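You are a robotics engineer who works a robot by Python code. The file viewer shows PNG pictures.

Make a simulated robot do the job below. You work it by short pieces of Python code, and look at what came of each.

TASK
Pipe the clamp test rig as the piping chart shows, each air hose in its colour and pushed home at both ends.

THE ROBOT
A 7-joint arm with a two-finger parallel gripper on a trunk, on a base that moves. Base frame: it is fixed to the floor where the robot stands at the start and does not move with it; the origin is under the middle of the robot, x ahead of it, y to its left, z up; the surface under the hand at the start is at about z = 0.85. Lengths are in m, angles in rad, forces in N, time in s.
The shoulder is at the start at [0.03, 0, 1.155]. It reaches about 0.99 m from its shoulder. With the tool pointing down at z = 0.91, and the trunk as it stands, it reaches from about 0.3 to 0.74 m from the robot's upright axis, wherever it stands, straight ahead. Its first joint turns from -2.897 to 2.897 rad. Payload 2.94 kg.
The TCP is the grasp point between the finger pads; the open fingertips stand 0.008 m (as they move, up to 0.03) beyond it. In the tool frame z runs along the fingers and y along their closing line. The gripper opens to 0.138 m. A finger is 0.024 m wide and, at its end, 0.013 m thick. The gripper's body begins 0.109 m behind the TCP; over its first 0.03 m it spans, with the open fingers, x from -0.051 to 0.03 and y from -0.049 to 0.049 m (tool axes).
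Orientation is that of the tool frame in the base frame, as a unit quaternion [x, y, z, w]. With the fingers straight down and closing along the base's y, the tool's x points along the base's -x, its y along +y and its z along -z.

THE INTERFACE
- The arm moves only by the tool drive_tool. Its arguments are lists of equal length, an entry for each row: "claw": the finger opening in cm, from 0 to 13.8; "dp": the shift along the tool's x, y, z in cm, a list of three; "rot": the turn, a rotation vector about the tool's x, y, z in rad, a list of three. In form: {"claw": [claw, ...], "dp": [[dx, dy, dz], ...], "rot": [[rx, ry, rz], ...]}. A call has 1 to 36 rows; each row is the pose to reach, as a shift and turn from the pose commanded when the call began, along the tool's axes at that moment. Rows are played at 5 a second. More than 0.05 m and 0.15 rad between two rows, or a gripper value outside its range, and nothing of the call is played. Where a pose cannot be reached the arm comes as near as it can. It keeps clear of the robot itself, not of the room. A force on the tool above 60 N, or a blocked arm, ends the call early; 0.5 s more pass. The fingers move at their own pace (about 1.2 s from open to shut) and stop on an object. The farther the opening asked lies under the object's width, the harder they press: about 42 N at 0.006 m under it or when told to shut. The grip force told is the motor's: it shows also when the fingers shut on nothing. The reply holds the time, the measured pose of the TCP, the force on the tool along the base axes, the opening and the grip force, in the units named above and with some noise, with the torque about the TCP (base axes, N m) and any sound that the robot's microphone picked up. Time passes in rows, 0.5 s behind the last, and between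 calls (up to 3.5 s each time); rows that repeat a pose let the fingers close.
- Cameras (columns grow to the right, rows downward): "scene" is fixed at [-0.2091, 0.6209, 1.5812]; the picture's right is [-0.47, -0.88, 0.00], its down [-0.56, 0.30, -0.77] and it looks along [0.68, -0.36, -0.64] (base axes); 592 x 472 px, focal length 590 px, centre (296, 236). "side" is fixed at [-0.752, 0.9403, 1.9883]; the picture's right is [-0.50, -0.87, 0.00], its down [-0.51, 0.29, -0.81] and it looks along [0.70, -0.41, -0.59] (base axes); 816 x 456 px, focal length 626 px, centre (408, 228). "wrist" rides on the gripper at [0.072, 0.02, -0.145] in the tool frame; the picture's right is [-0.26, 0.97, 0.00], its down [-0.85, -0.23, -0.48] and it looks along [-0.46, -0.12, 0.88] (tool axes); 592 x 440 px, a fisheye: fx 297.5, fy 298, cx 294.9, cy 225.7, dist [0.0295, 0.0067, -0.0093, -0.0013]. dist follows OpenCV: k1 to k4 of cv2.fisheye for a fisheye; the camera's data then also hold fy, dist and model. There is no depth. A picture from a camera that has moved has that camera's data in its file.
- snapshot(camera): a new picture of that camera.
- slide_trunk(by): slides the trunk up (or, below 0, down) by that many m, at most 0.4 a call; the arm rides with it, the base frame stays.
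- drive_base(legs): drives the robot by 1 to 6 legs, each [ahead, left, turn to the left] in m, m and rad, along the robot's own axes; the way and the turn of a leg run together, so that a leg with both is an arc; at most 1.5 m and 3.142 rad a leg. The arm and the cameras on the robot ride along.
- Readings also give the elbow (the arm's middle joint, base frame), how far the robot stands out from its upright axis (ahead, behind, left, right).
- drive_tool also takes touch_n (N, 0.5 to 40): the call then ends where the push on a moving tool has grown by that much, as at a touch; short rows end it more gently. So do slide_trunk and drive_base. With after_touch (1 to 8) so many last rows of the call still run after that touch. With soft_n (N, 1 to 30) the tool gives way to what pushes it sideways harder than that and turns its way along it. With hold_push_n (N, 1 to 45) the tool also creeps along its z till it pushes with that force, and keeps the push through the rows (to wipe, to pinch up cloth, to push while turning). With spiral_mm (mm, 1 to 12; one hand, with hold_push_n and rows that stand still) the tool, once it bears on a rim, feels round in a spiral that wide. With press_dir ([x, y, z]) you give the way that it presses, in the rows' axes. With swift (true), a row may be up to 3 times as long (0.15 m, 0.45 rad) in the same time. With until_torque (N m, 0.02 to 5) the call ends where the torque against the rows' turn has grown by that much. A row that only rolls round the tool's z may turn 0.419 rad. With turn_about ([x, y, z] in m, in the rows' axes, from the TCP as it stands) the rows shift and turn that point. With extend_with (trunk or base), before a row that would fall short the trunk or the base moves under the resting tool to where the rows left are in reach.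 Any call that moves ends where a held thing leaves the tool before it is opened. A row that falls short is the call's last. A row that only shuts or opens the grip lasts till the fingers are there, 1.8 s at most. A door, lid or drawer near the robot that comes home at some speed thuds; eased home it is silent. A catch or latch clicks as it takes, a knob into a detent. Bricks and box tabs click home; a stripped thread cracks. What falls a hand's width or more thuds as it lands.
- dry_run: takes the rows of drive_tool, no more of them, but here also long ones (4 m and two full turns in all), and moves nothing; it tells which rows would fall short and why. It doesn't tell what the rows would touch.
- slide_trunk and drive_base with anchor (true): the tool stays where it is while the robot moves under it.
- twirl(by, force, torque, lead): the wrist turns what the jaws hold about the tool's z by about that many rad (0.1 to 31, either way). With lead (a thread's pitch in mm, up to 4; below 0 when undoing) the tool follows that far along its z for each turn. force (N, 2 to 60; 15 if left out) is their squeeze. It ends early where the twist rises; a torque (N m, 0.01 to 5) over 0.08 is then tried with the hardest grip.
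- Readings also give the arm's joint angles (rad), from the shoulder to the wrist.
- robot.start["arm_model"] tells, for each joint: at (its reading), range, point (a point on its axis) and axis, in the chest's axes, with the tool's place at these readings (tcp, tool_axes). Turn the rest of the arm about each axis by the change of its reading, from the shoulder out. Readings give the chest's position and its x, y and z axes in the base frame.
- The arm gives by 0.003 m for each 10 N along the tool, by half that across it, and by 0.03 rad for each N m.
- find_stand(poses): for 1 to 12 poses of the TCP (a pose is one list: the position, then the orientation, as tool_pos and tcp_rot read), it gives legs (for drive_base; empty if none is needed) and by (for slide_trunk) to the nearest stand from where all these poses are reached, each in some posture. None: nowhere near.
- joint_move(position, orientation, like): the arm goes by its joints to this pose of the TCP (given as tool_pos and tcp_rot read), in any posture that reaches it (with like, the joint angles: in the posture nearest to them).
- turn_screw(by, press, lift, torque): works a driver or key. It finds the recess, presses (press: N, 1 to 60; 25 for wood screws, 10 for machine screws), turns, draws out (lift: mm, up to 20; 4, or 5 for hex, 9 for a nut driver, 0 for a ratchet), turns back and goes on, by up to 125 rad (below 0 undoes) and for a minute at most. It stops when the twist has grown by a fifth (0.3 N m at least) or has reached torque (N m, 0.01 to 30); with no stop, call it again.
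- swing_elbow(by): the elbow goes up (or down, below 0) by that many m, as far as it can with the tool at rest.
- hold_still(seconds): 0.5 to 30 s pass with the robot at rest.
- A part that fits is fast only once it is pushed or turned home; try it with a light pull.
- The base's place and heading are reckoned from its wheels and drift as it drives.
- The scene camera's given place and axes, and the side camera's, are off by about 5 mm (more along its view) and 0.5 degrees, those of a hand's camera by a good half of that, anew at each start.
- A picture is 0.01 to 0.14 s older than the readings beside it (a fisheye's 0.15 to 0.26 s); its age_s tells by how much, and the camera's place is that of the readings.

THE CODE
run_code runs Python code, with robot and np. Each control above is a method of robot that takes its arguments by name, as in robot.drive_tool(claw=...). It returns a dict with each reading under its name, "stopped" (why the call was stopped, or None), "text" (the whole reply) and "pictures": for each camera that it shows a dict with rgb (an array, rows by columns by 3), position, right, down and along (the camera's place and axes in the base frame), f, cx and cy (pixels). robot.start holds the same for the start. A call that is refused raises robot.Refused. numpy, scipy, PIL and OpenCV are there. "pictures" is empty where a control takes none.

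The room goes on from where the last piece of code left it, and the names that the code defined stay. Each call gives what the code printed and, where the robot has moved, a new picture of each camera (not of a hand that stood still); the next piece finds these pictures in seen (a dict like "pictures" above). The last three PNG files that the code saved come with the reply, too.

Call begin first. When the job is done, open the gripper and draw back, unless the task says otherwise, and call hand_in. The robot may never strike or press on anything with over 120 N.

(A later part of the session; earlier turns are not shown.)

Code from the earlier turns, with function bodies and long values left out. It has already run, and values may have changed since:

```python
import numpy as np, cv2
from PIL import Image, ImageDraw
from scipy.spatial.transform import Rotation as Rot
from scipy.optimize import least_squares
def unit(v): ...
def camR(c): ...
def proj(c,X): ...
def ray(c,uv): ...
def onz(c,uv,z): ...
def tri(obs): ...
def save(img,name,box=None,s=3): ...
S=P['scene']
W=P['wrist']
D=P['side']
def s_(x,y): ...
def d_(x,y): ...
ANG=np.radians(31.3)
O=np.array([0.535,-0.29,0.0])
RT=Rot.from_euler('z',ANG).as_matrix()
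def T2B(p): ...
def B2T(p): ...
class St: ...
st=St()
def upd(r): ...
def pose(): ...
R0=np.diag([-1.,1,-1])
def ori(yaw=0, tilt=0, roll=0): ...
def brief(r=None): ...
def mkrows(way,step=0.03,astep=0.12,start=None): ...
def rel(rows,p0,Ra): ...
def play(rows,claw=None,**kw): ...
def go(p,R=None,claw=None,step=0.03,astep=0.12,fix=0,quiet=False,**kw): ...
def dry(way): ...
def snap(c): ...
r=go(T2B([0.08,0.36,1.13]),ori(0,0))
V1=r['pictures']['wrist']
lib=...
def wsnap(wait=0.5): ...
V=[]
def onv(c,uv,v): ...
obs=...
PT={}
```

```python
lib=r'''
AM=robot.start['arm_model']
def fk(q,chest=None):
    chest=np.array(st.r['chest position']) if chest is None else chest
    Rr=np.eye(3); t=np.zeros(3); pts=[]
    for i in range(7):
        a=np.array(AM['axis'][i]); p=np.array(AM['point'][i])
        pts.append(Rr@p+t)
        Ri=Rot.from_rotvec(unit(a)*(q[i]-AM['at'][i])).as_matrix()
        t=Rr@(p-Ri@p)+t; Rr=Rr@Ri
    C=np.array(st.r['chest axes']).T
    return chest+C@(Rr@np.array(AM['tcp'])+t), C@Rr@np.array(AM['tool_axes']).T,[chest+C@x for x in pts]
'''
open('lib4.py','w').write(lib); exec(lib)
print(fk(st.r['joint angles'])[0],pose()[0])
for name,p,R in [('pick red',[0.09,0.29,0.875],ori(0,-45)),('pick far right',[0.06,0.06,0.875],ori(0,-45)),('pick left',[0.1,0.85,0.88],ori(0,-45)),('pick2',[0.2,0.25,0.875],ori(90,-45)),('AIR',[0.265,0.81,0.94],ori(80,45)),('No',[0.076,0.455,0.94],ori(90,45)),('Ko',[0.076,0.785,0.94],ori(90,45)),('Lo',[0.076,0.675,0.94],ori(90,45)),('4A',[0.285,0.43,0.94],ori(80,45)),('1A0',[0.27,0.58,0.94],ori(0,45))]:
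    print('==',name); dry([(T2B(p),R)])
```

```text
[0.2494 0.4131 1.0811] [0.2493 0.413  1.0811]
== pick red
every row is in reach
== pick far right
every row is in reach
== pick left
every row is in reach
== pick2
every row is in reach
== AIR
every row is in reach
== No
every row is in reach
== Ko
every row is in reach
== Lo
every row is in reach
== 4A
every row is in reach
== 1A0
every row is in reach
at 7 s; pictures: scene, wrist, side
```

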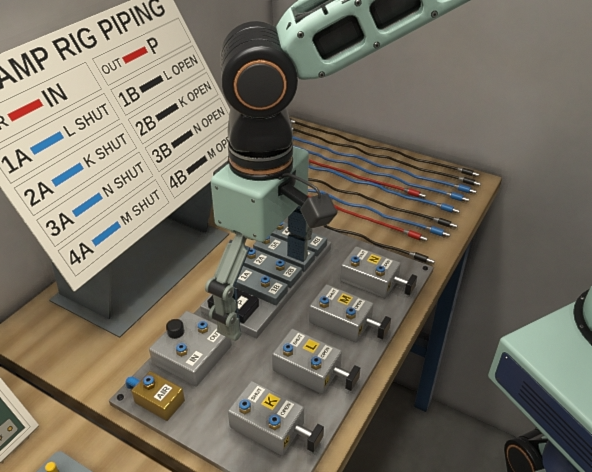

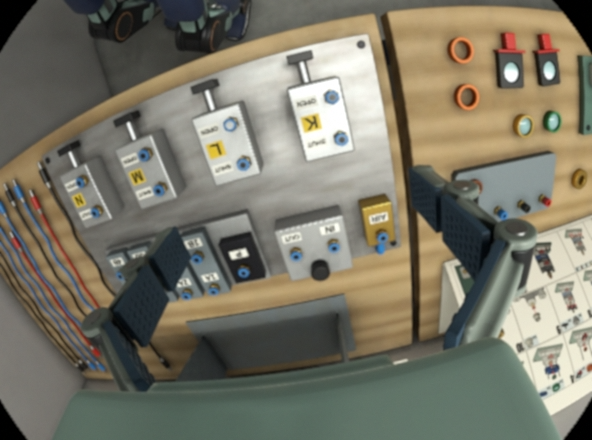

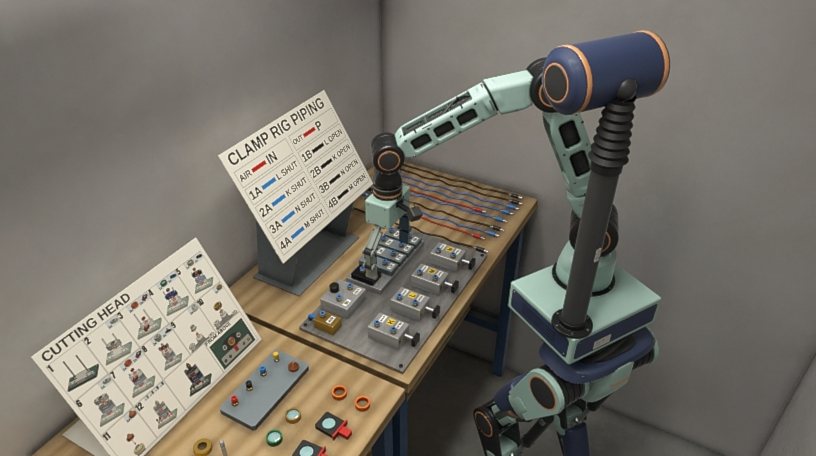

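```python
print(onv(D,d_(72,342),0.826),onv(D,d_(497,80),0.402),onv(D,d_(333,775),0.826),onv(D,d_(693,455),0.402))
lib=r'''
# spheres in tool frame (centre, radius)
def body_spheres():
    s=[((0,0,0.015),0.02),((0,0.035,-0.04),0.028),((0,-0.035,-0.04),0.028),((0,0.04,-0.08),0.025),((0,-0.04,-0.08),0.025),((0.072,0.02,-0.155),0.03),((0,0,-0.215),0.05),((0,0,-0.272),0.06)]
    for x in(-0.031,0.01):
        for y in(-0.029,0.029):
            for z in(-0.129,-0.165): s.append(((x,y,z),0.028))
    return s
CH0=np.array([0.378,1.015]); CH1=np.array([0.535,1.27])
def chart_d(p):
    q=np.array([p[0],p[2]]); e=CH1-CH0; t=np.clip((q-CH0)@e/(e@e),0,1)
    d=np.linalg.norm(q-CH0-t*e); dv=max(0.40-p[1],p[1]-0.83,0)
    d1=np.hypot(d,dv)
    lo=np.array([0.40,0.47,0.85]);hi=np.array([0.56,0.77,1.05])
    d2=np.linalg.norm(np.maximum(0,np.maximum(lo-p,p-hi)))
    return min(d1,d2)
def clear(p,R):
    c=1;w=1
    for o,r in body_spheres():
        q=B2T(p+R@np.array(o)); c=min(c,chart_d(q)-r); w=min(w,q[1]+0.008-r,0.59-q[0]-r)
    return c,w
def chk(p,R,lim=0.01):
    cs=[clear(a,b) for a,b in mkrows([(np.array(p,float),R)])]
    c=min(x[0] for x in cs); w=min(x[1] for x in cs)
    if c<lim or w<lim: raise Exception('clearance chart %.3f wall %.3f'%(c,w))
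    return c,w
def goT(p,R=None,lim=0.01,**kw):
    if R is None: R=pose()[1]
    chk(T2B(p),R,lim)
    r=go(T2B(p),R,**kw)
    if r['stopped'] and 'touch_n' not in kw: raise Exception('stopped: '+r['text'])
    return r
'''
open('lib5.py','w').write(lib); exec(lib)
goT([0.16,0.75,1.0],ori(0,0),claw=3.0); V.append(wsnap())
goT([0.16,0.53,1.0],ori(0,0)); V.append(wsnap())
goT([0.18,0.55,1.0],ori(90,0)); V.append(wsnap())
goT([0.18,0.60,0.99],ori(90,45)); V.append(wsnap())
for i,n in enumerate('abc'): save(V[i+4]['rgb'],n+'.png',None,2.5)
```

```text
[0.5223 0.826  1.2839] [0.5239 0.402  1.2811] [0.3744 0.826  1.0234] [0.3755 0.402  1.0206]
t 7.7 T [0.1588 0.7504 1.0004] zT [-0.003  0.003 -1.   ] F_T [-0.7  0.3 -0.2] w 0.0283 g 0.1 q [-0.803, 0.513, 0.314, 1.723, -0.183, 0.935, 0.642]  
   >> joints allow a turn about the tool's z of: [3.142, -4.363]
t 10.2 T [0.1605 0.5284 1.0013] zT [-0.001 -0.002 -1.   ] F_T [-0.   0.1  0.2] w 0.0296 g 0.1 q [-0.38, 0.367, 0.25, 1.937, -0.119, 0.853, 0.154]  
   >> joints allow a turn about the tool's z of: [3.84, -4.014]
t 13.9 T [0.1815 0.5511 1.0002] zT [-0.001  0.002 -1.   ] F_T [ 0.8 -0.2  0. ] w 0.0296 g 0.0 q [-0.168, 0.466, 0.579, 1.866, -0.318, 0.902, -1.223]  
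   >> joints allow a turn about the tool's z of: [5.411, -2.443]
t 16.2 T [0.1788 0.5992 0.9907] zT [-0.003  0.705 -0.709] F_T [-0.3 -0.5 -0.4] w 0.0296 g 0.1 q [0.372, 0.826, 0.934, 1.883, 0.195, 0.824, -1.85]  
   >> joints allow a turn about the tool's z of: [5.411, -2.094]
at 17 s; pictures: scene, wrist, side, a.png, b.png, c.png
```

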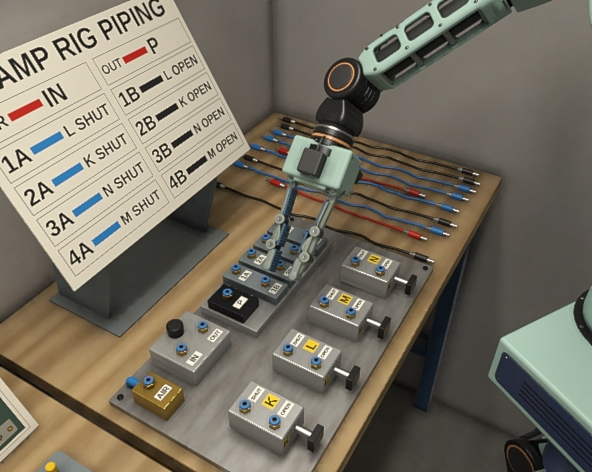

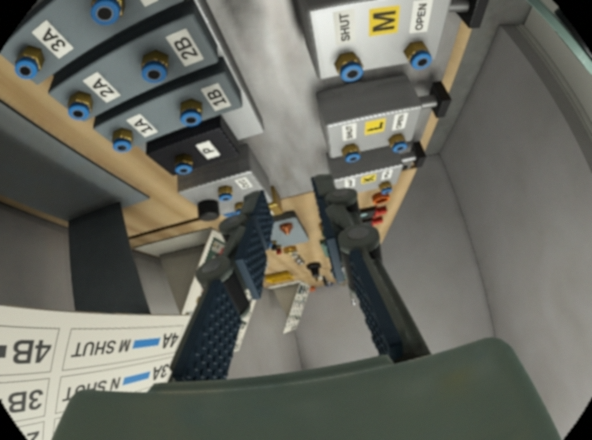

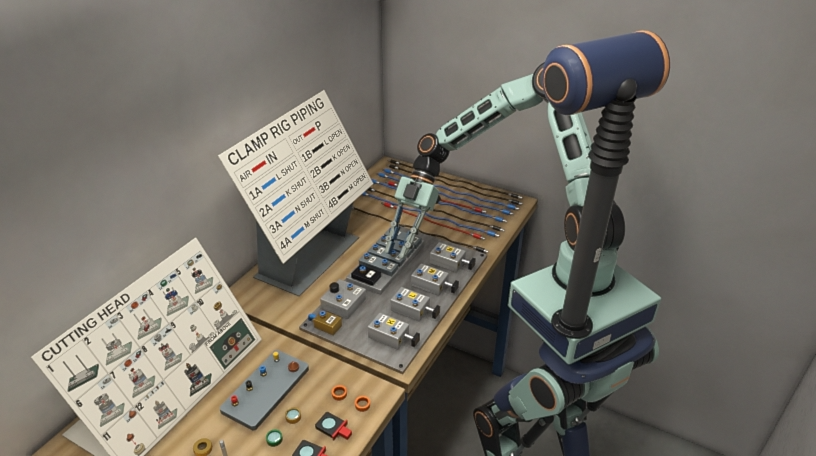

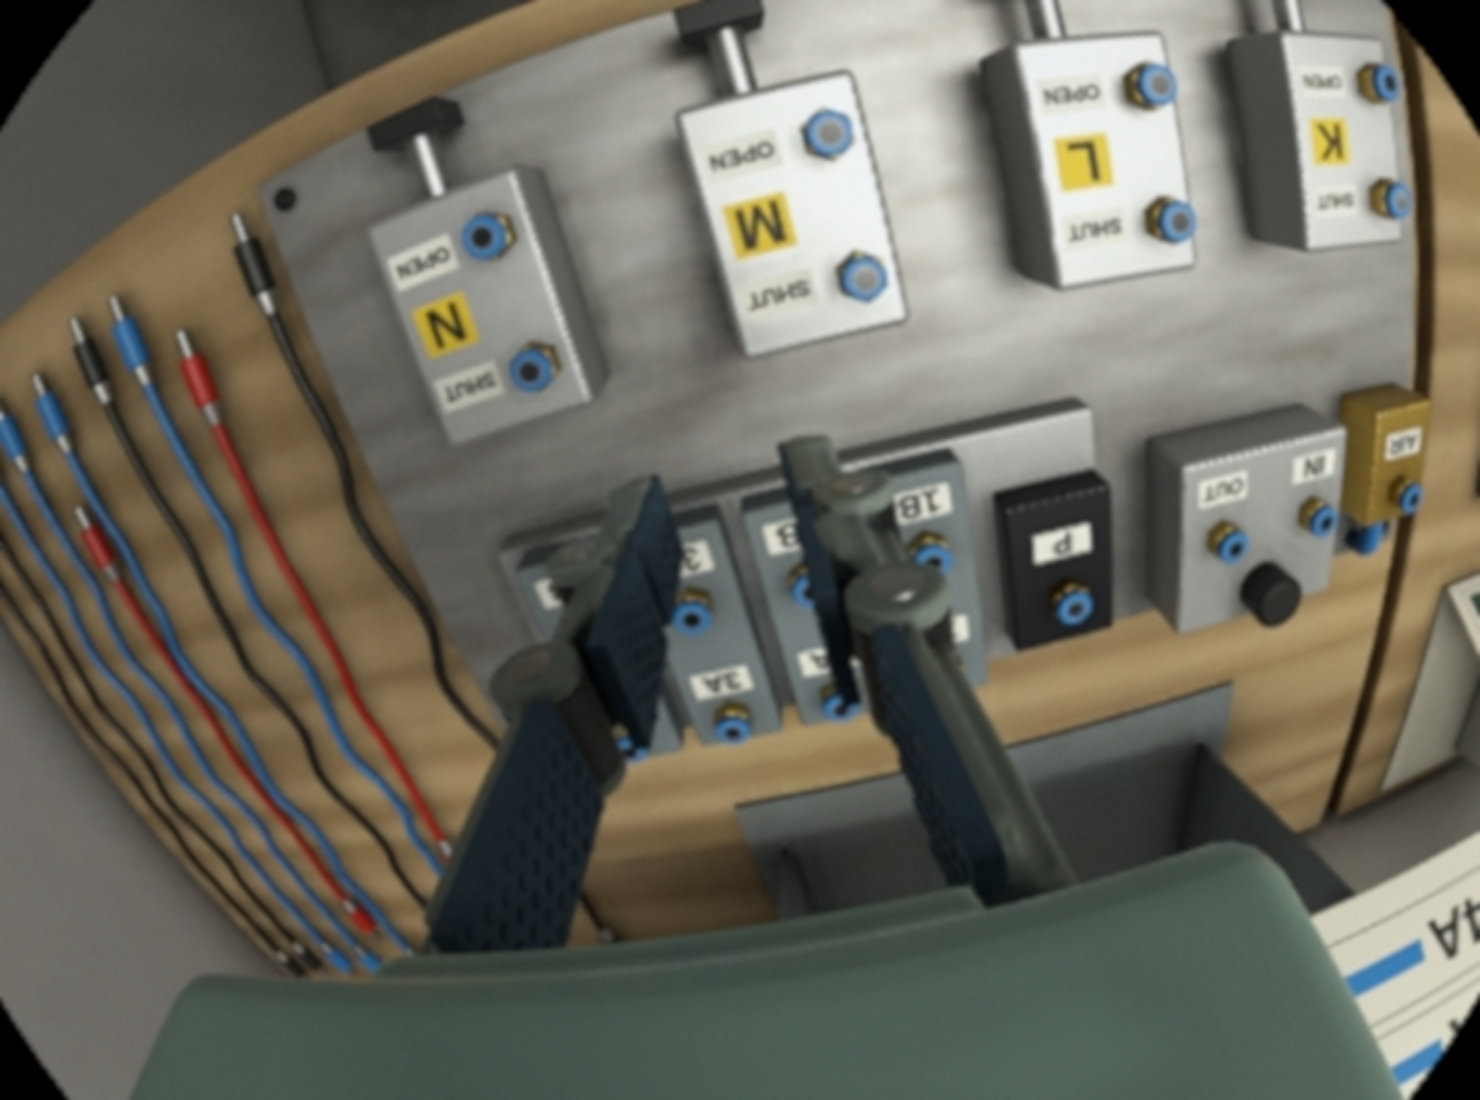

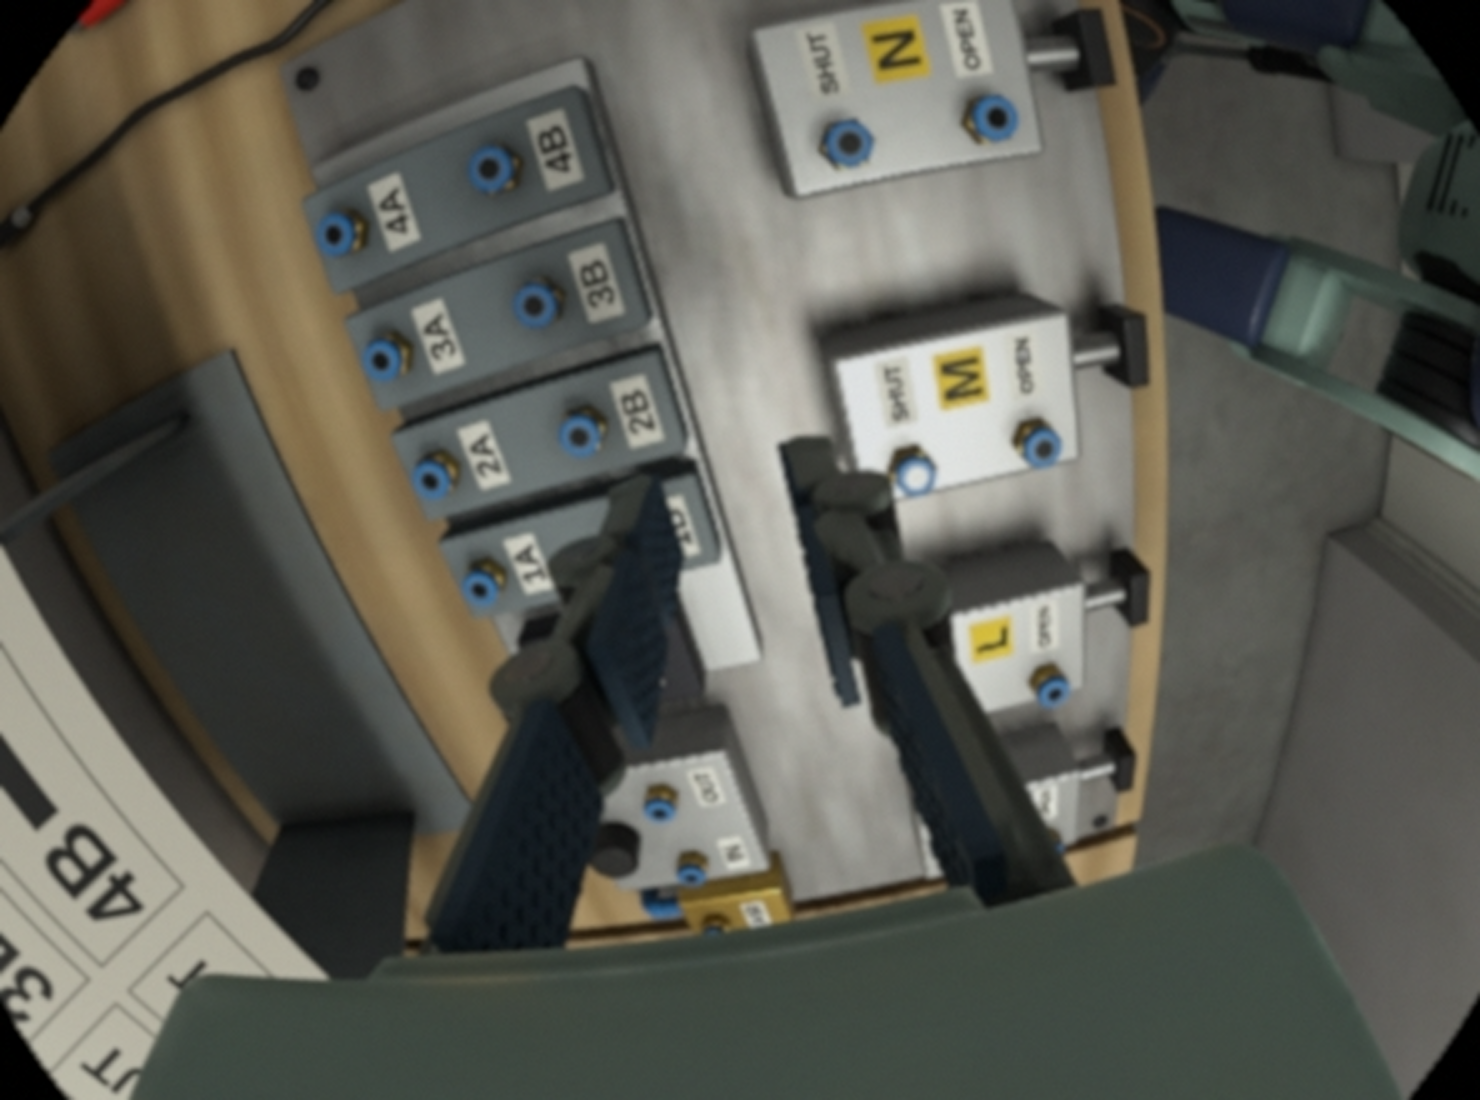

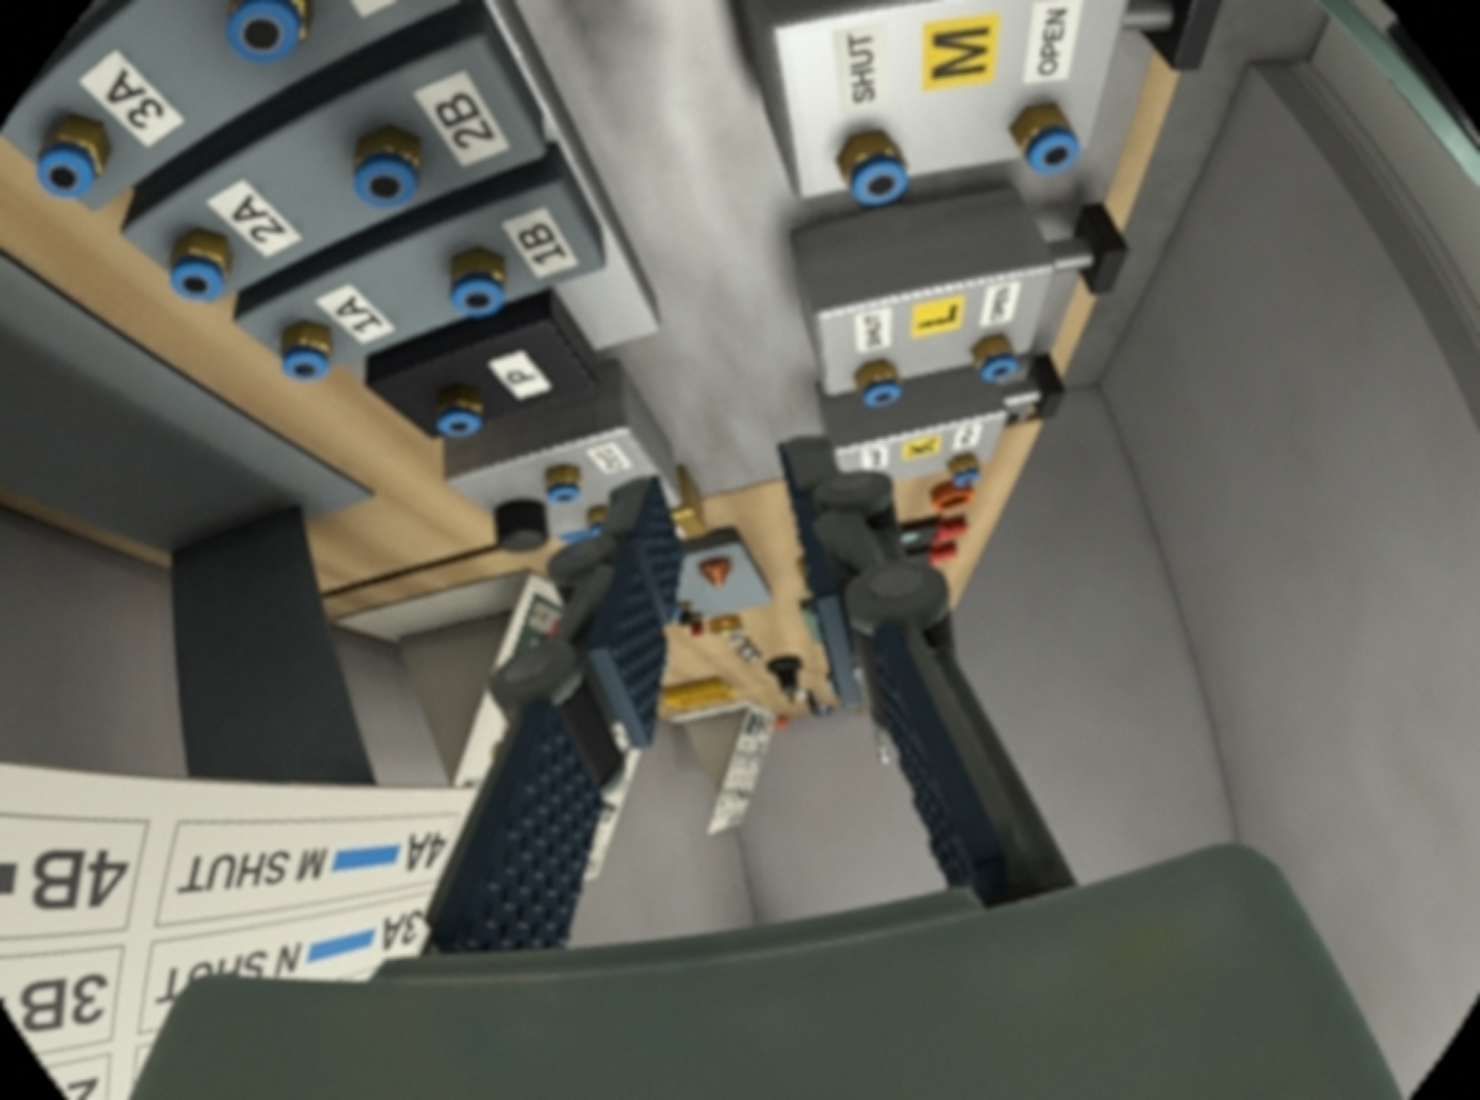

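```python
goT([0.22,0.78,0.99],ori(90,45),quiet=True); V.append(wsnap())
goT([0.22,0.86,1.0],ori(90,45),quiet=True); V.append(wsnap())
goT([0.12,0.84,1.0],ori(90,45),quiet=True); V.append(wsnap())
goT([0.12,0.70,0.99],ori(90,45),quiet=True); V.append(wsnap())
goT([0.24,0.68,0.99],ori(90,45),quiet=True); V.append(wsnap())
goT([0.24,0.51,0.99],ori(90,45)); V.append(wsnap())
goT([0.13,0.52,0.99],ori(90,45)); V.append(wsnap())
goT([0.16,0.45,1.0],ori(90,0),quiet=True); V.append(wsnap())
goT([0.16,0.42,0.98],ori(90,-45)); V.append(wsnap())
lib=r'''
from scipy import ndimage as ndi
def find_port(c,X,dbg=False):
    uv=proj(c,X); d=np.linalg.norm(X-c['position']); rp=c['f']*0.007/d
    if (X-c['position'])@c['along']<0.02: return None
    h=int(rp*2+5); x0=int(uv[0])-h; y0=int(uv[1])-h
    H,Wd=c['rgb'].shape[:2]
    if x0<0 or y0<0 or x0+2*h+1>Wd or y0+2*h+1>H: return None
    s=6
    im=cv2.resize(c['rgb'][y0:y0+2*h+1,x0:x0+2*h+1].astype(np.float32),None,fx=s,fy=s,interpolation=cv2.INTER_CUBIC)
    b=im[...,2]-im[...,0]
    mx=np.percentile(b,99)
    if mx<60: return None
    m=b>max(35,mx*0.45)
    lab,n=ndi.label(m)
    if n==0: return None
    best=None
    for i in range(1,n+1):
        ys,xs=np.nonzero(lab==i)
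        if len(xs)<(rp*s)**2*0.5: continue
        hull=cv2.convexHull(np.stack([xs,ys],1).astype(np.int32)); M=cv2.moments(hull)
        if M['m00']==0: continue
        q=np.array([(M['m10']/M['m00']+.5)/s-.5+x0,(M['m01']/M['m00']+.5)/s-.5+y0])
        e=np.linalg.norm(q-uv)
        if best is None or e<best[0]: best=(e,q,M['m00']/s/s)
    if best is None or best[0]>rp+3: return None
    return best[1],best[2]/(np.pi*rp*rp)
'''
open('lib6.py','w').write(lib); exec(lib)
names=list(PT)
OB=[]
for i,c in enumerate(V):
    l=[]
    for k in names:
        X=PT[k].copy(); X[2]=0.909
        f=find_port(c,X)
        if f is not None:
            OB.append((i,k,f[0],f[1])); l.append('%s:%.2f(%.1f,%.1f)'%(k,f[1],*(f[0]-proj(c,X))))
    print(i,' '.join(l))
for c in V[:5]: print(c['tR'].T@(c['position']-c['tp']),Rot.from_matrix(c['tR'].T@camR(c)).as_rotvec())
```

```text
t 27.7 T [0.2397 0.5103 0.9905] zT [ 0.004  0.708 -0.706] F_T [-0.1  0.2 -0.9] w 0.0296 g 0.1 q [0.361, 0.953, 0.864, 1.552, 0.101, 1.066, -1.868]  
   >> joints allow a turn about the tool's z of: [5.411, -1.92]
t 29.5 T [0.1316 0.5205 0.9918] zT [-0.005  0.706 -0.708] F_T [-0.2 -0.3  0.4] w 0.0296 g 0.1 q [0.597, 0.782, 0.941, 1.963, 0.173, 0.923, -1.983]  
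   >> joints allow a turn about the tool's z of: [5.585, -2.094]
t 34.0 T [0.1604 0.4195 0.9794] zT [-0.005 -0.705 -0.709] F_T [ 0.  -0.1 -0.7] w 0.0296 g 0.1 q [-0.504, 0.599, 0.326, 1.955, -1.044, 1.187, -0.6]  
   >> joints allow a turn about the tool's z of: [5.411, -2.443]
0 Ms:0.89(2.1,1.4) Ls:0.85(2.1,0.5) Ks:0.78(2.0,0.5) 4B:1.03(-0.0,1.5) 4A:0.69(-0.3,0.0) 3B:1.03(-0.0,1.1) 3A:0.72(0.2,-0.6) 2A:0.75(0.4,0.9) OUT:0.77(0.1,0.8) IN:0.67(0.1,0.7) AIR:0.41(-2.4,-1.0)
1 No:0.92(-0.6,2.0) Ns:0.91(0.1,2.0) Ms:0.91(1.1,2.2) Ls:0.95(1.8,1.5) Ko:0.89(1.9,1.6) Ks:0.92(1.7,1.2) 4B:1.02(0.1,1.7) 4A:0.68(-0.3,-0.0) 3B:0.99(-0.0,1.2) 3A:0.73(-0.0,-0.4) 2B:1.06(-0.2,-0.4) 2A:0.74(0.3,1.1) 1B:1.03(0.3,2.8) 1A:0.75(0.1,1.7) P:1.11(0.6,1.7) AIR:0.33(-1.8,-2.8)
2 No:0.78(-2.5,-0.1) Ns:0.79(-2.2,-0.0) Mo:0.97(-2.2,-0.2) Ms:0.96(-1.9,0.3) Ls:0.97(-1.3,-0.3) Ks:0.98(-0.3,-0.6) 2A:0.73(-0.4,-0.3) 1B:1.05(-0.6,0.7) 1A:0.72(-0.4,0.3) P:1.10(-0.5,0.2) OUT:0.91(-0.2,-0.1) IN:0.91(-0.2,-0.1) AIR:1.60(-2.2,2.6)
3 No:0.79(-2.7,1.7) Ns:0.73(-2.2,1.8) Mo:0.95(-2.7,1.6) Ms:0.91(-2.2,2.3) Lo:1.07(-1.5,1.1) Ls:1.01(-1.4,1.2) Ko:1.09(0.9,0.3) Ks:1.00(0.3,0.7) 4B:0.76(-0.3,1.1) 4A:0.57(-0.5,-0.1) 3B:0.93(-1.0,0.8) 3A:0.68(-1.0,-0.7) 2B:0.98(-1.7,-0.8) 2A:0.61(0.4,0.9) 1B:0.93(0.2,2.8) 1A:0.70(0.7,1.8) OUT:0.85(0.4,1.5) AIR:1.56(-3.1,3.4)
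4 No:1.09(-1.4,0.9) Ns:1.01(-0.4,1.4) Mo:1.08(2.2,0.1) Ms:1.04(2.3,1.7) Lo:1.06(4.2,0.7) Ls:1.03(3.7,0.6) Ko:0.88(3.4,1.1) Ks:0.84(2.8,0.7) 4A:0.18(-2.0,-2.5) 3B:0.99(-0.3,1.3) 3A:0.77(0.2,-0.5) 2B:0.50(-3.4,-0.5) 2A:0.74(0.1,1.8) 1B:0.64(1.8,1.5) P:1.00(1.0,1.9) OUT:0.84(0.5,1.4) IN:0.84(0.4,1.0) AIR:0.66(-3.3,-1.3)
5 No:1.12(-0.7,4.0) Ns:1.04(-1.2,4.9) Mo:0.91(-1.4,5.5) Lo:0.83(-2.1,4.7) 4B:1.09(-3.2,4.2) 4A:1.07(-1.2,3.6) 3B:1.02(-2.2,3.9) 3A:1.03(-0.3,3.8) 2B:1.01(0.7,3.2) 2A:0.97(-3.1,4.0) 1A:0.91(-3.9,3.3) OUT:0.72(-2.7,1.3) IN:0.58(-2.4,0.5)
6 Mo:0.81(-0.5,7.6) Ms:0.87(-1.5,8.5) Lo:0.63(-1.6,5.5) Ls:0.60(-0.9,5.4) 2B:0.96(1.2,2.3) 2A:0.76(-3.2,4.2) 1B:0.82(-5.8,4.2) 1A:0.58(-4.6,2.8) P:0.65(-3.2,2.2) OUT:0.50(-3.0,1.2)
7 Ko:0.67(-0.2,5.1) Ks:0.66(0.4,5.0) OUT:0.92(-4.3,5.0) IN:0.68(-3.4,2.9) AIR:0.48(-3.1,-4.6)
8 AIR:0.69(-3.0,-2.7)
9 Ko:0.91(-2.9,9.3) Ks:0.90(-2.4,8.9) IN:0.84(-1.8,5.8) AIR:0.64(-0.6,-1.9)
10 Lo:0.81(-2.5,7.1) Ls:0.79(-1.5,6.8) Ko:0.44(-2.3,3.8) Ks:0.42(-1.5,3.3) P:0.82(-2.4,3.4) OUT:0.66(-3.1,2.0) IN:0.86(-1.6,3.2) AIR:0.32(-2.5,-4.7)
11 Lo:0.65(-2.2,6.3) Ls:0.76(-1.0,6.8) Ko:0.41(-2.0,4.0) Ks:0.42(-1.3,3.8) P:0.87(-4.8,5.1) OUT:0.61(-4.2,2.6) IN:0.48(-3.6,1.6) AIR:0.50(-3.7,-3.3)
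12 Mo:0.63(-2.4,6.4) Ms:0.67(-2.3,6.7) Lo:0.56(-1.8,4.6) Ls:0.52(-1.4,4.4) 4A:0.95(-2.9,5.6) 3B:0.88(-4.3,4.7) 3A:0.81(-1.2,4.7) 2B:0.76(-0.2,3.2) 2A:0.70(-4.5,4.3) 1B:0.69(-5.8,3.7) 1A:0.52(-4.9,2.8) P:0.59(-3.5,2.5) OUT:0.37(-3.1,1.2) IN:0.21(-2.6,0.6)
13 Ns:0.91(-5.5,10.0) Mo:0.65(-4.1,6.6) Ms:0.66(-4.2,6.7) Ls:0.45(-3.3,4.3) 4B:0.90(-5.1,5.3) 3B:0.81(-4.1,3.7) 3A:0.59(-0.9,2.0) 2B:0.75(-1.0,2.1) 2A:0.50(-4.0,2.2) 1B:0.70(-5.9,2.8) 1A:0.42(-5.1,1.6) P:0.48(-3.5,1.2)
14 No:0.95(-1.8,4.6) Mo:0.89(-2.1,5.2) Ls:0.81(-1.3,4.3) 4B:1.02(-5.2,3.6) 4A:0.93(-3.3,3.2) 3A:0.90(-2.1,3.3) 2A:0.57(-5.6,3.6) 1B:0.94(-5.1,3.0) P:0.88(-3.3,2.6) OUT:0.38(-3.6,0.7)
15 No:1.07(-1.2,5.6) 4A:0.94(-3.4,4.8) 3B:1.05(-4.4,5.2)
[ 0.072   0.0178 -0.1452] [-0.3485 -0.4505  1.7913]
[ 0.072   0.0167 -0.1454] [-0.3513 -0.4519  1.7936]
[ 0.0734  0.0184 -0.1466] [-0.3459 -0.4515  1.7957]
[ 0.0726  0.0183 -0.1452] [-0.3483 -0.4544  1.7938]
[ 0.0722  0.0197 -0.1458] [-0.3464 -0.4545  1.7943]
at 34 s; pictures: scene, wrist, side
```

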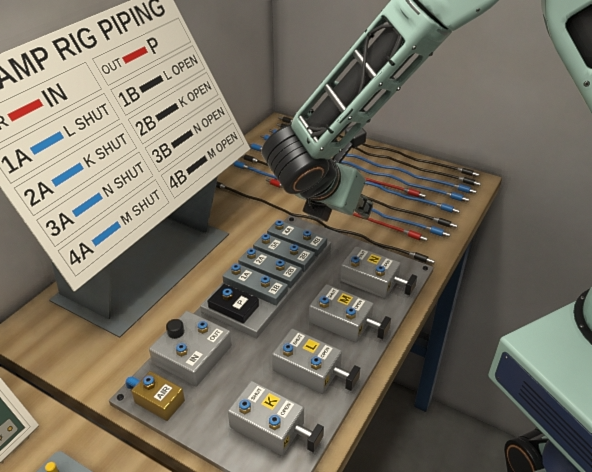

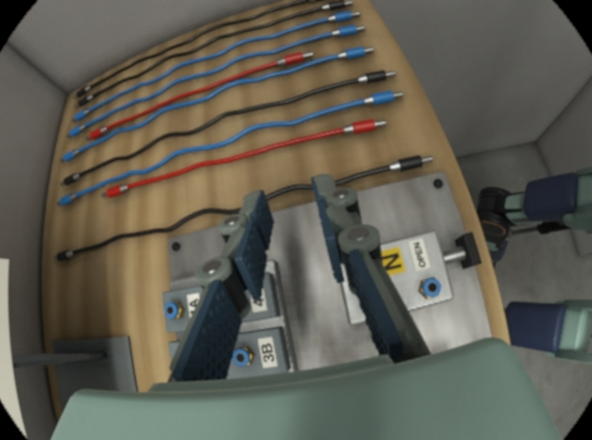

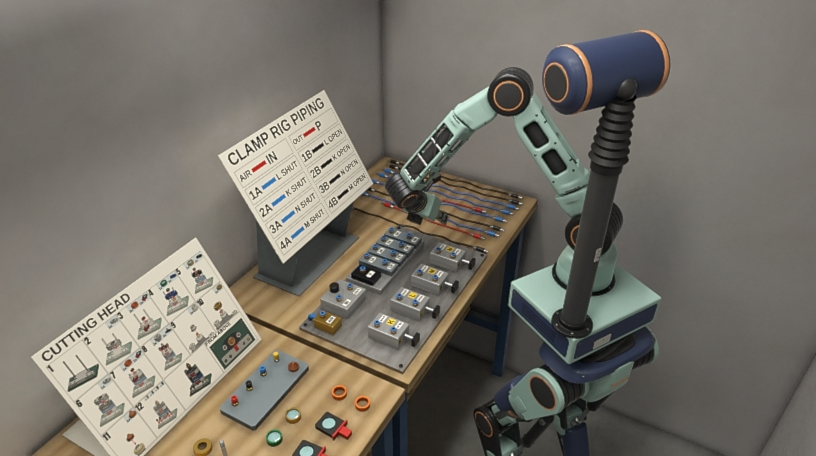

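```python
A=[];B=[];C=[];Dd=[]
for i in range(6):
    r=upd(robot.hold_still(seconds=0.5)); s=robot.snapshot(camera='wrist'); c=s['pictures']['wrist']
    A.append(list(r['tool_pos'])+list(Rot.from_quat(r['tcp_rot']).as_rotvec())); B.append(list(c['position'])+list(Rot.from_matrix(camR(c)).as_rotvec())); f=fk(r['joint angles']); C.append(list(f[0])+list(Rot.from_matrix(f[1]).as_rotvec()))
print(s.keys())
print(np.array(A));print(np.array(B));print(np.array(C))
```

```text
dict_keys(['stopped', 'text', 'taken', 'pictures'])
[[ 0.4537  0.1516  0.9796  2.2626 -1.2861  0.9287]
 [ 0.4537  0.1516  0.9796  2.2626 -1.2861  0.9287]
 [ 0.4537  0.1516  0.9796  2.2626 -1.2861  0.9287]
 [ 0.4537  0.1516  0.9796  2.2626 -1.2861  0.9287]
 [ 0.4537  0.1516  0.9796  2.2626 -1.2861  0.9287]
 [ 0.4537  0.1516  0.9796  2.2626 -1.2861  0.9287]]
[[ 0.4103  0.1845  1.1336 -0.4686  2.8573 -0.3359]
 [ 0.4103  0.1845  1.1336 -0.4685  2.8574 -0.3359]
 [ 0.4103  0.1845  1.1336 -0.4686  2.8574 -0.3359]
 [ 0.4103  0.1845  1.1336 -0.4686  2.8574 -0.3358]
 [ 0.4103  0.1845  1.1336 -0.4686  2.8574 -0.3359]
 [ 0.4103  0.1845  1.1336 -0.4686  2.8574 -0.3359]]
[[ 0.4549  0.151   0.9796  2.2671 -1.2809  0.9312]
 [ 0.4549  0.151   0.9796  2.2671 -1.2809  0.9312]
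 [ 0.4549  0.151   0.9796  2.2671 -1.2809  0.9312]
 [ 0.4549  0.151   0.9796  2.2671 -1.2809  0.9312]
 [ 0.4549  0.151   0.9796  2.2671 -1.2809  0.9312]
 [ 0.4549  0.151   0.9796  2.2671 -1.2809  0.9312]]
at 38 s; pictures: scene, wrist, side
```

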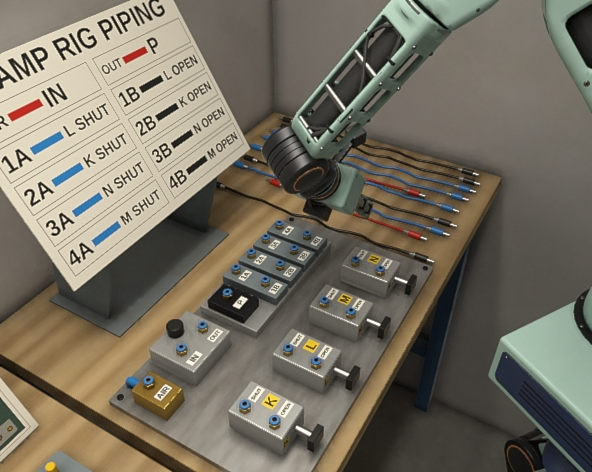

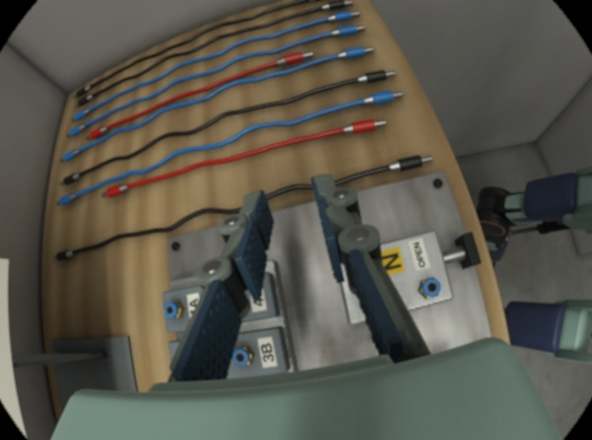

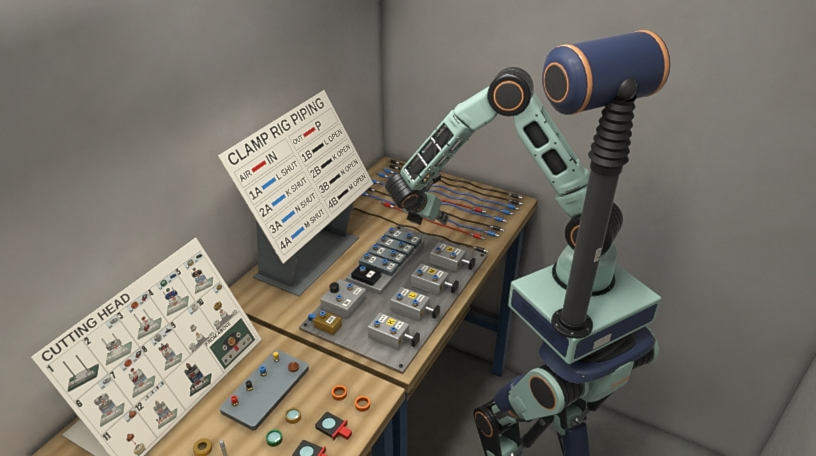

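```python
Hp=np.mean([c['tR'].T@(c['position']-c['tp']) for c in V],0); HR=Rot.from_matrix([c['tR'].T@camR(c) for c in V]).mean().as_matrix()
print(Hp,np.std([c['tR'].T@(c['position']-c['tp']) for c in V],0))
def withpose(c,p,R):
    d=dict(c); d['position']=p; d['right'],d['down'],d['along']=R[:,0],R[:,1],R[:,2]; return d
def corr(c,x,mode='cam'):
    if mode=='cam': p,R=c['position'],camR(c)
    else: p,R=c['tp']+c['tR']@Hp,c['tR']@HR
    d=withpose(c,p+R@x[:3],R@Rot.from_rotvec(x[3:6]).as_matrix())
    if len(x)>6:
        d['cx']=c['cx']+x[6]; d['cy']=c['cy']+x[7]; d['f']=c['f']*(1+x[8]); d['fy']=c['fy']*(1+x[8])
    return d
def BA(OB,mode,intr=False,X0=None):
    n=9 if intr else 6
    def res(x):
        cs=[corr(c,x[:n],mode) for c in V]
        X=x[n:].reshape(-1,3)
        return np.concatenate([proj(cs[i],X[names.index(k)])-uv for i,k,uv,a in OB])
    x0=np.concatenate([np.zeros(n)]+[PT[k] for k in names])
    s=least_squares(res,x0,loss='soft_l1',f_scale=0.4,x_scale=np.concatenate([[1e-3]*6,[0.3,0.3,1e-3][:n-6],[1e-3]*60]))
    e=np.linalg.norm(s.fun.reshape(-1,2),axis=1)
    print(mode,'median',np.median(e),'p90',np.percentile(e,90),s.x[:n])
    return s.x[:n],s.x[n:].reshape(-1,3),e
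OB1=[o for o in OB if not(o[1]=='AIR' and o[0] in(2,3))]
for mode in('tool','cam'):
    xc,X,e=BA(OB1,mode)
for k,x in zip(names,X): print(k,B2T(x))
xc9,X9,e9=BA(OB1,'cam',True)
```

```text
[ 0.0725  0.0193 -0.1457] [0.0006 0.0012 0.0008]
tool median 0.5833774461404033 p90 1.3350700297937663 [ 0.0017 -0.0019  0.002  -0.0034  0.005  -0.0019]
cam median 0.5348267093827554 p90 1.470561075354367 [ 0.0016 -0.0021  0.0013 -0.0046  0.0038 -0.0025]
No [0.0767 0.4714 0.9122]
Ns [0.1232 0.4714 0.9125]
Mo [0.0775 0.5815 0.9127]
Ms [0.1236 0.5812 0.9129]
Lo [0.0781 0.6914 0.9124]
Ls [0.1242 0.6913 0.9127]
Ko [0.0789 0.8018 0.9118]
Ks [0.125  0.8015 0.912 ]
4B [0.2294 0.4476 0.9088]
4A [0.2866 0.4474 0.9088]
3B [0.2292 0.4936 0.9095]
3A [0.2868 0.4932 0.9088]
2B [0.2293 0.5392 0.9096]
2A [0.2869 0.5392 0.9087]
1B [0.2297 0.5858 0.9092]
1A [0.2871 0.5851 0.9085]
P [0.266  0.6405 0.9089]
OUT [0.2584 0.7155 0.9085]
IN [0.2587 0.7658 0.9085]
AIR [0.2655 0.8312 0.902 ]
cam median 0.5242305024344978 p90 1.4138261696258974 [ 0.0016 -0.0024  0.001   0.0005  0.0064 -0.0027  0.859  -1.7351  0.0009]
at 38 s; pictures: none, as the robot has not moved
```

```python
from scipy.sparse import lil_matrix
OB2=[o for o,ee in zip(OB1,e) if ee<2.5 and o[3]>0.45]
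def BA2(OB,mode):
    nv=len(V)
    def res(x):
        cs=[corr(c,x[:6]+x[66+6*i:72+6*i],mode) for i,c in enumerate(V)]
        X=x[6:66].reshape(-1,3)
        r=np.concatenate([proj(cs[i],X[names.index(k)])-uv for i,k,uv,a in OB])/0.25
        pr=(x[66:].reshape(-1,6)/np.array([.001]*3+[.003]*3)).ravel()
        return np.concatenate([r,pr])
    x0=np.concatenate([xc,X.ravel(),np.zeros(6*nv)])
    s=least_squares(res,x0,loss='soft_l1',f_scale=1.5,x_scale=1e-3)
    e=np.linalg.norm(s.fun[:2*len(OB)].reshape(-1,2),axis=1)*0.25
    print(mode,'median',np.median(e),'p90',np.percentile(e,90),s.x[:6],s.cost)
    return s.x,e
for mode in('tool','cam'):
    x2,e2=BA2(OB2,mode)
    dv=x2[66:].reshape(-1,6)
    for i,c in enumerate(V):
        # apparent shift at the TCP, in table axes
        R=camR(c); l=R.T@(c['tp']-c['position'])
        print(i,(RT.T@R@(dv[i,:3]+np.cross(dv[i,3:],l))*1000).round(2),(RT.T@R@dv[i,3:]*1000).round(1))
for k,x in zip(names,x2[6:66].reshape(-1,3)): print(k,B2T(x))
```

```text
tool median 0.12790902251193276 p90 0.33210230684494624 [ 0.0018 -0.0016  0.0019 -0.0041  0.0043 -0.0033] 79.59875313476626
0 [ 0.02  0.54 -0.48] [ 0.2 -0.1 -0. ]
1 [-0.12 -0.81  0.6 ] [ 0.4 -0.9 -0.6]
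2 [-0.62  0.13  0.71] [-1.7  1.4 -0.1]
3 [-0.48 -0.2  -0.1 ] [-1.9  0.2 -0.4]
4 [0.19 0.72 0.35] [ 0.8 -0.6 -1. ]
5 [-0.41 -0.83 -0.7 ] [ 2.7  1.3 -0.3]
6 [0.42 0.34 0.1 ] [ 0.2 -0.8  1.1]
7 [ 0.34 -0.58  0.12] [ 2.3 -1.5 -1.3]
8 [0.08 0.13 0.18] [ 0.3 -0.2 -0. ]
9 [ 0.79 -0.56 -0.48] [-1.4 -0.3 -1.4]
10 [ 0.21  0.68 -0.35] [-4.6  0.5  0.7]
11 [0.26 0.16 0.51] [-1.2  1.1  0.9]
12 [-0.23  0.03  0.74] [0.2 1.  0.3]
13 [-1.33 -0.4   0.31] [-0.4 -0.9  2.6]
14 [-0.04  0.   -1.12] [ 1.1  1.9 -1.9]
15 [ 0.2   0.25 -1.  ] [-0.1 -0.4  2.6]
cam median 0.12293097586703912 p90 0.3373220634128256 [ 0.0014 -0.0019  0.0012 -0.0048  0.005  -0.0028] 81.09235218556084
0 [-0.03  0.35 -0.61] [-0.4 -0.1 -1.9]
1 [-0.94 -0.05  0.3 ] [-0.1  0.4 -0.4]
2 [0.6  0.16 0.16] [-1.7 -0.3  1.9]
3 [-0.53  0.16  0.26] [-1.5  1.2  0.2]
4 [ 0.02 -0.17  0.04] [ 1.8 -0.4  0. ]
5 [ 0.71 -0.78  1.32] [ 3.  -0.2  1.1]
6 [0.5  0.32 0.02] [ 0.8 -1.8  2. ]
7 [0.07 0.1  0.45] [ 3.1 -1.  -0.9]
8 [-0.3   0.1  -0.02] [0.1 0.3 0.3]
9 [-0.01 -0.51 -1.11] [-1.3  1.2 -1. ]
10 [0.3  0.7  0.22] [-3.7  0.6 -0.2]
11 [-0.12 -0.24  0.85] [-1.6  1.6  1.5]
12 [-0.26 -0.34 -0.12] [-0.4  0.4 -1.7]
13 [-1.16 -0.31  0.45] [ 0.2 -1.6  2.4]
14 [ 0.3   1.   -1.35] [ 1.2  1.2 -1.5]
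15 [ 0.58 -0.29 -1.06] [-0.6 -1.2 -0.2]
No [0.0772 0.4714 0.9127]
Ns [0.1233 0.4712 0.9126]
Mo [0.0776 0.5815 0.9129]
Ms [0.1237 0.5813 0.9132]
Lo [0.0782 0.6915 0.913 ]
Ls [0.1242 0.6913 0.9132]
Ko [0.0785 0.8016 0.9127]
Ks [0.1247 0.8014 0.913 ]
4B [0.229  0.4479 0.9094]
4A [0.2867 0.4476 0.9088]
3B [0.2291 0.4937 0.9098]
3A [0.2867 0.4935 0.9093]
2B [0.2294 0.5396 0.9098]
2A [0.2871 0.5395 0.9093]
1B [0.2297 0.5859 0.9097]
1A [0.2874 0.5854 0.9089]
P [0.2661 0.6408 0.9094]
OUT [0.2585 0.7158 0.9092]
IN [0.2588 0.766  0.9091]
AIR [0.2649 0.8303 0.9035]
at 38 s; pictures: none, as the robot has not moved
```

```python
xcam=np.array([0.0014,-0.0019,0.0012,-0.0048,0.005,-0.0028]); xtool=np.array([0.0018,-0.0016,0.0019,-0.0041,0.0043,-0.0033])
PB={k:x.copy() for k,x in zip(names,x2[6:66].reshape(-1,3))}
HEp=Hp+HR@xtool[:3]; HER=HR@Rot.from_rotvec(xtool[3:]).as_matrix()
import pickle; pickle.dump(dict(PB=PB,HEp=HEp,HER=HER,xcam=xcam,xtool=xtool,Hp=Hp,HR=HR),open('cal.pk','wb'))
lib=r'''
def camat(c,tp,tR):
    d=withpose(c,tp+tR@HEp,tR@HER); d['tp']=tp; d['tR']=tR; return d
def fuse(c):
    a=corr(c,xcam,'cam'); Ra=camR(a)@HER.T; pa=a['position']-Ra@HEp
    tp=(pa+c['tp'])/2; tR=Rot.from_matrix([Ra,c['tR']]).mean().as_matrix()
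    return camat(c,tp,tR)
def look(wait=0.5):
    c=fuse(wsnap(wait)); st.c=c; return c
def toolcam(c): return camat(c,np.zeros(3),np.eye(3))
def crop(c,ctr,h=50,s=8,marks=(),name=None,grid=True):
    x0=int(round(ctr[0]))-h; y0=int(round(ctr[1]))-h
    im=cv2.copyMakeBorder(c['rgb'],200,200,200,200,cv2.BORDER_CONSTANT)[y0+200:y0+200+2*h,x0+200:x0+200+2*h]
    im=cv2.resize(im,None,fx=s,fy=s,interpolation=cv2.INTER_CUBIC)
    if grid:
        g=10 if h<=70 else 20
        for x in range((x0//g+1)*g,x0+2*h,g):
            X=int((x-x0+.5)*s); cv2.line(im,(X,0),(X,8),(255,255,0),1); cv2.putText(im,str(x),(X-12,20),0,0.4,(255,255,0),1)
        for y in range((y0//g+1)*g,y0+2*h,g):
            Y=int((y-y0+.5)*s); cv2.line(im,(0,Y),(8,Y),(255,255,0),1); cv2.putText(im,str(y),(10,Y+4),0,0.4,(255,255,0),1)
    for m in marks:
        col=m[1] if len(m)==2 and hasattr(m[1],'__len__') else (0,255,0); q=m[0] if len(m)==2 and hasattr(m[1],'__len__') else m
        cv2.circle(im,(int((q[0]-x0+.5)*s),int((q[1]-y0+.5)*s)),2,col,-1)
    if name: Image.fromarray(im).save(name)
    return im
'''
open('lib7.py','w').write(lib); exec(lib)
Vc=[fuse(c) for c in V]
print(HEp)
Xr,e=tri([(Vc[0],s_(613,316)),(Vc[4],s_(181,331)),(Vc[15],(385,124))]); print(B2T(Xr),e)
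goT([0.10,0.33,0.98],ori(0,-20),quiet=True)
goT([0.085,0.293,0.93],ori(0,-45),claw=2.6)
c1=look()
goT([0.085,0.293,0.90],ori(0,-45),claw=2.6)
c2=look()
crop(c1,proj(c1,Xr)+[0,20],60,8,[proj(c1,Xr)],'a.png');crop(c2,proj(c2,Xr)+[0,20],60,8,[proj(c2,Xr)],'b.png')
crop(Vc[15],(365,127),40,10,[proj(Vc[15],Xr)],'c.png');
```

```text
[ 0.0726  0.0212 -0.1432]
[0.0544 0.2957 0.856 ] [0.3, 0.6, 1.0]
t 41.9 T [0.0827 0.2931 0.9317] zT [-0.708  0.004 -0.707] F_T [ 0.4  0.7 -0.3] w 0.0255 g 0.1 q [-0.112, 0.967, 0.101, 1.339, -0.321, 1.604, -0.216]  
   >> joints allow a turn about the tool's z of: [4.189, -3.142]
t 43.2 T [0.0853 0.2923 0.8998] zT [-0.709  0.002 -0.705] F_T [-0.2 -1.1 -0.6] w 0.0255 g 0.2 q [-0.115, 1.03, 0.099, 1.318, -0.328, 1.566, -0.216]  
   >> joints allow a turn about the tool's z of: [4.189, -3.142]
at 44 s; pictures: scene, wrist, side, a.png, b.png, c.png
```

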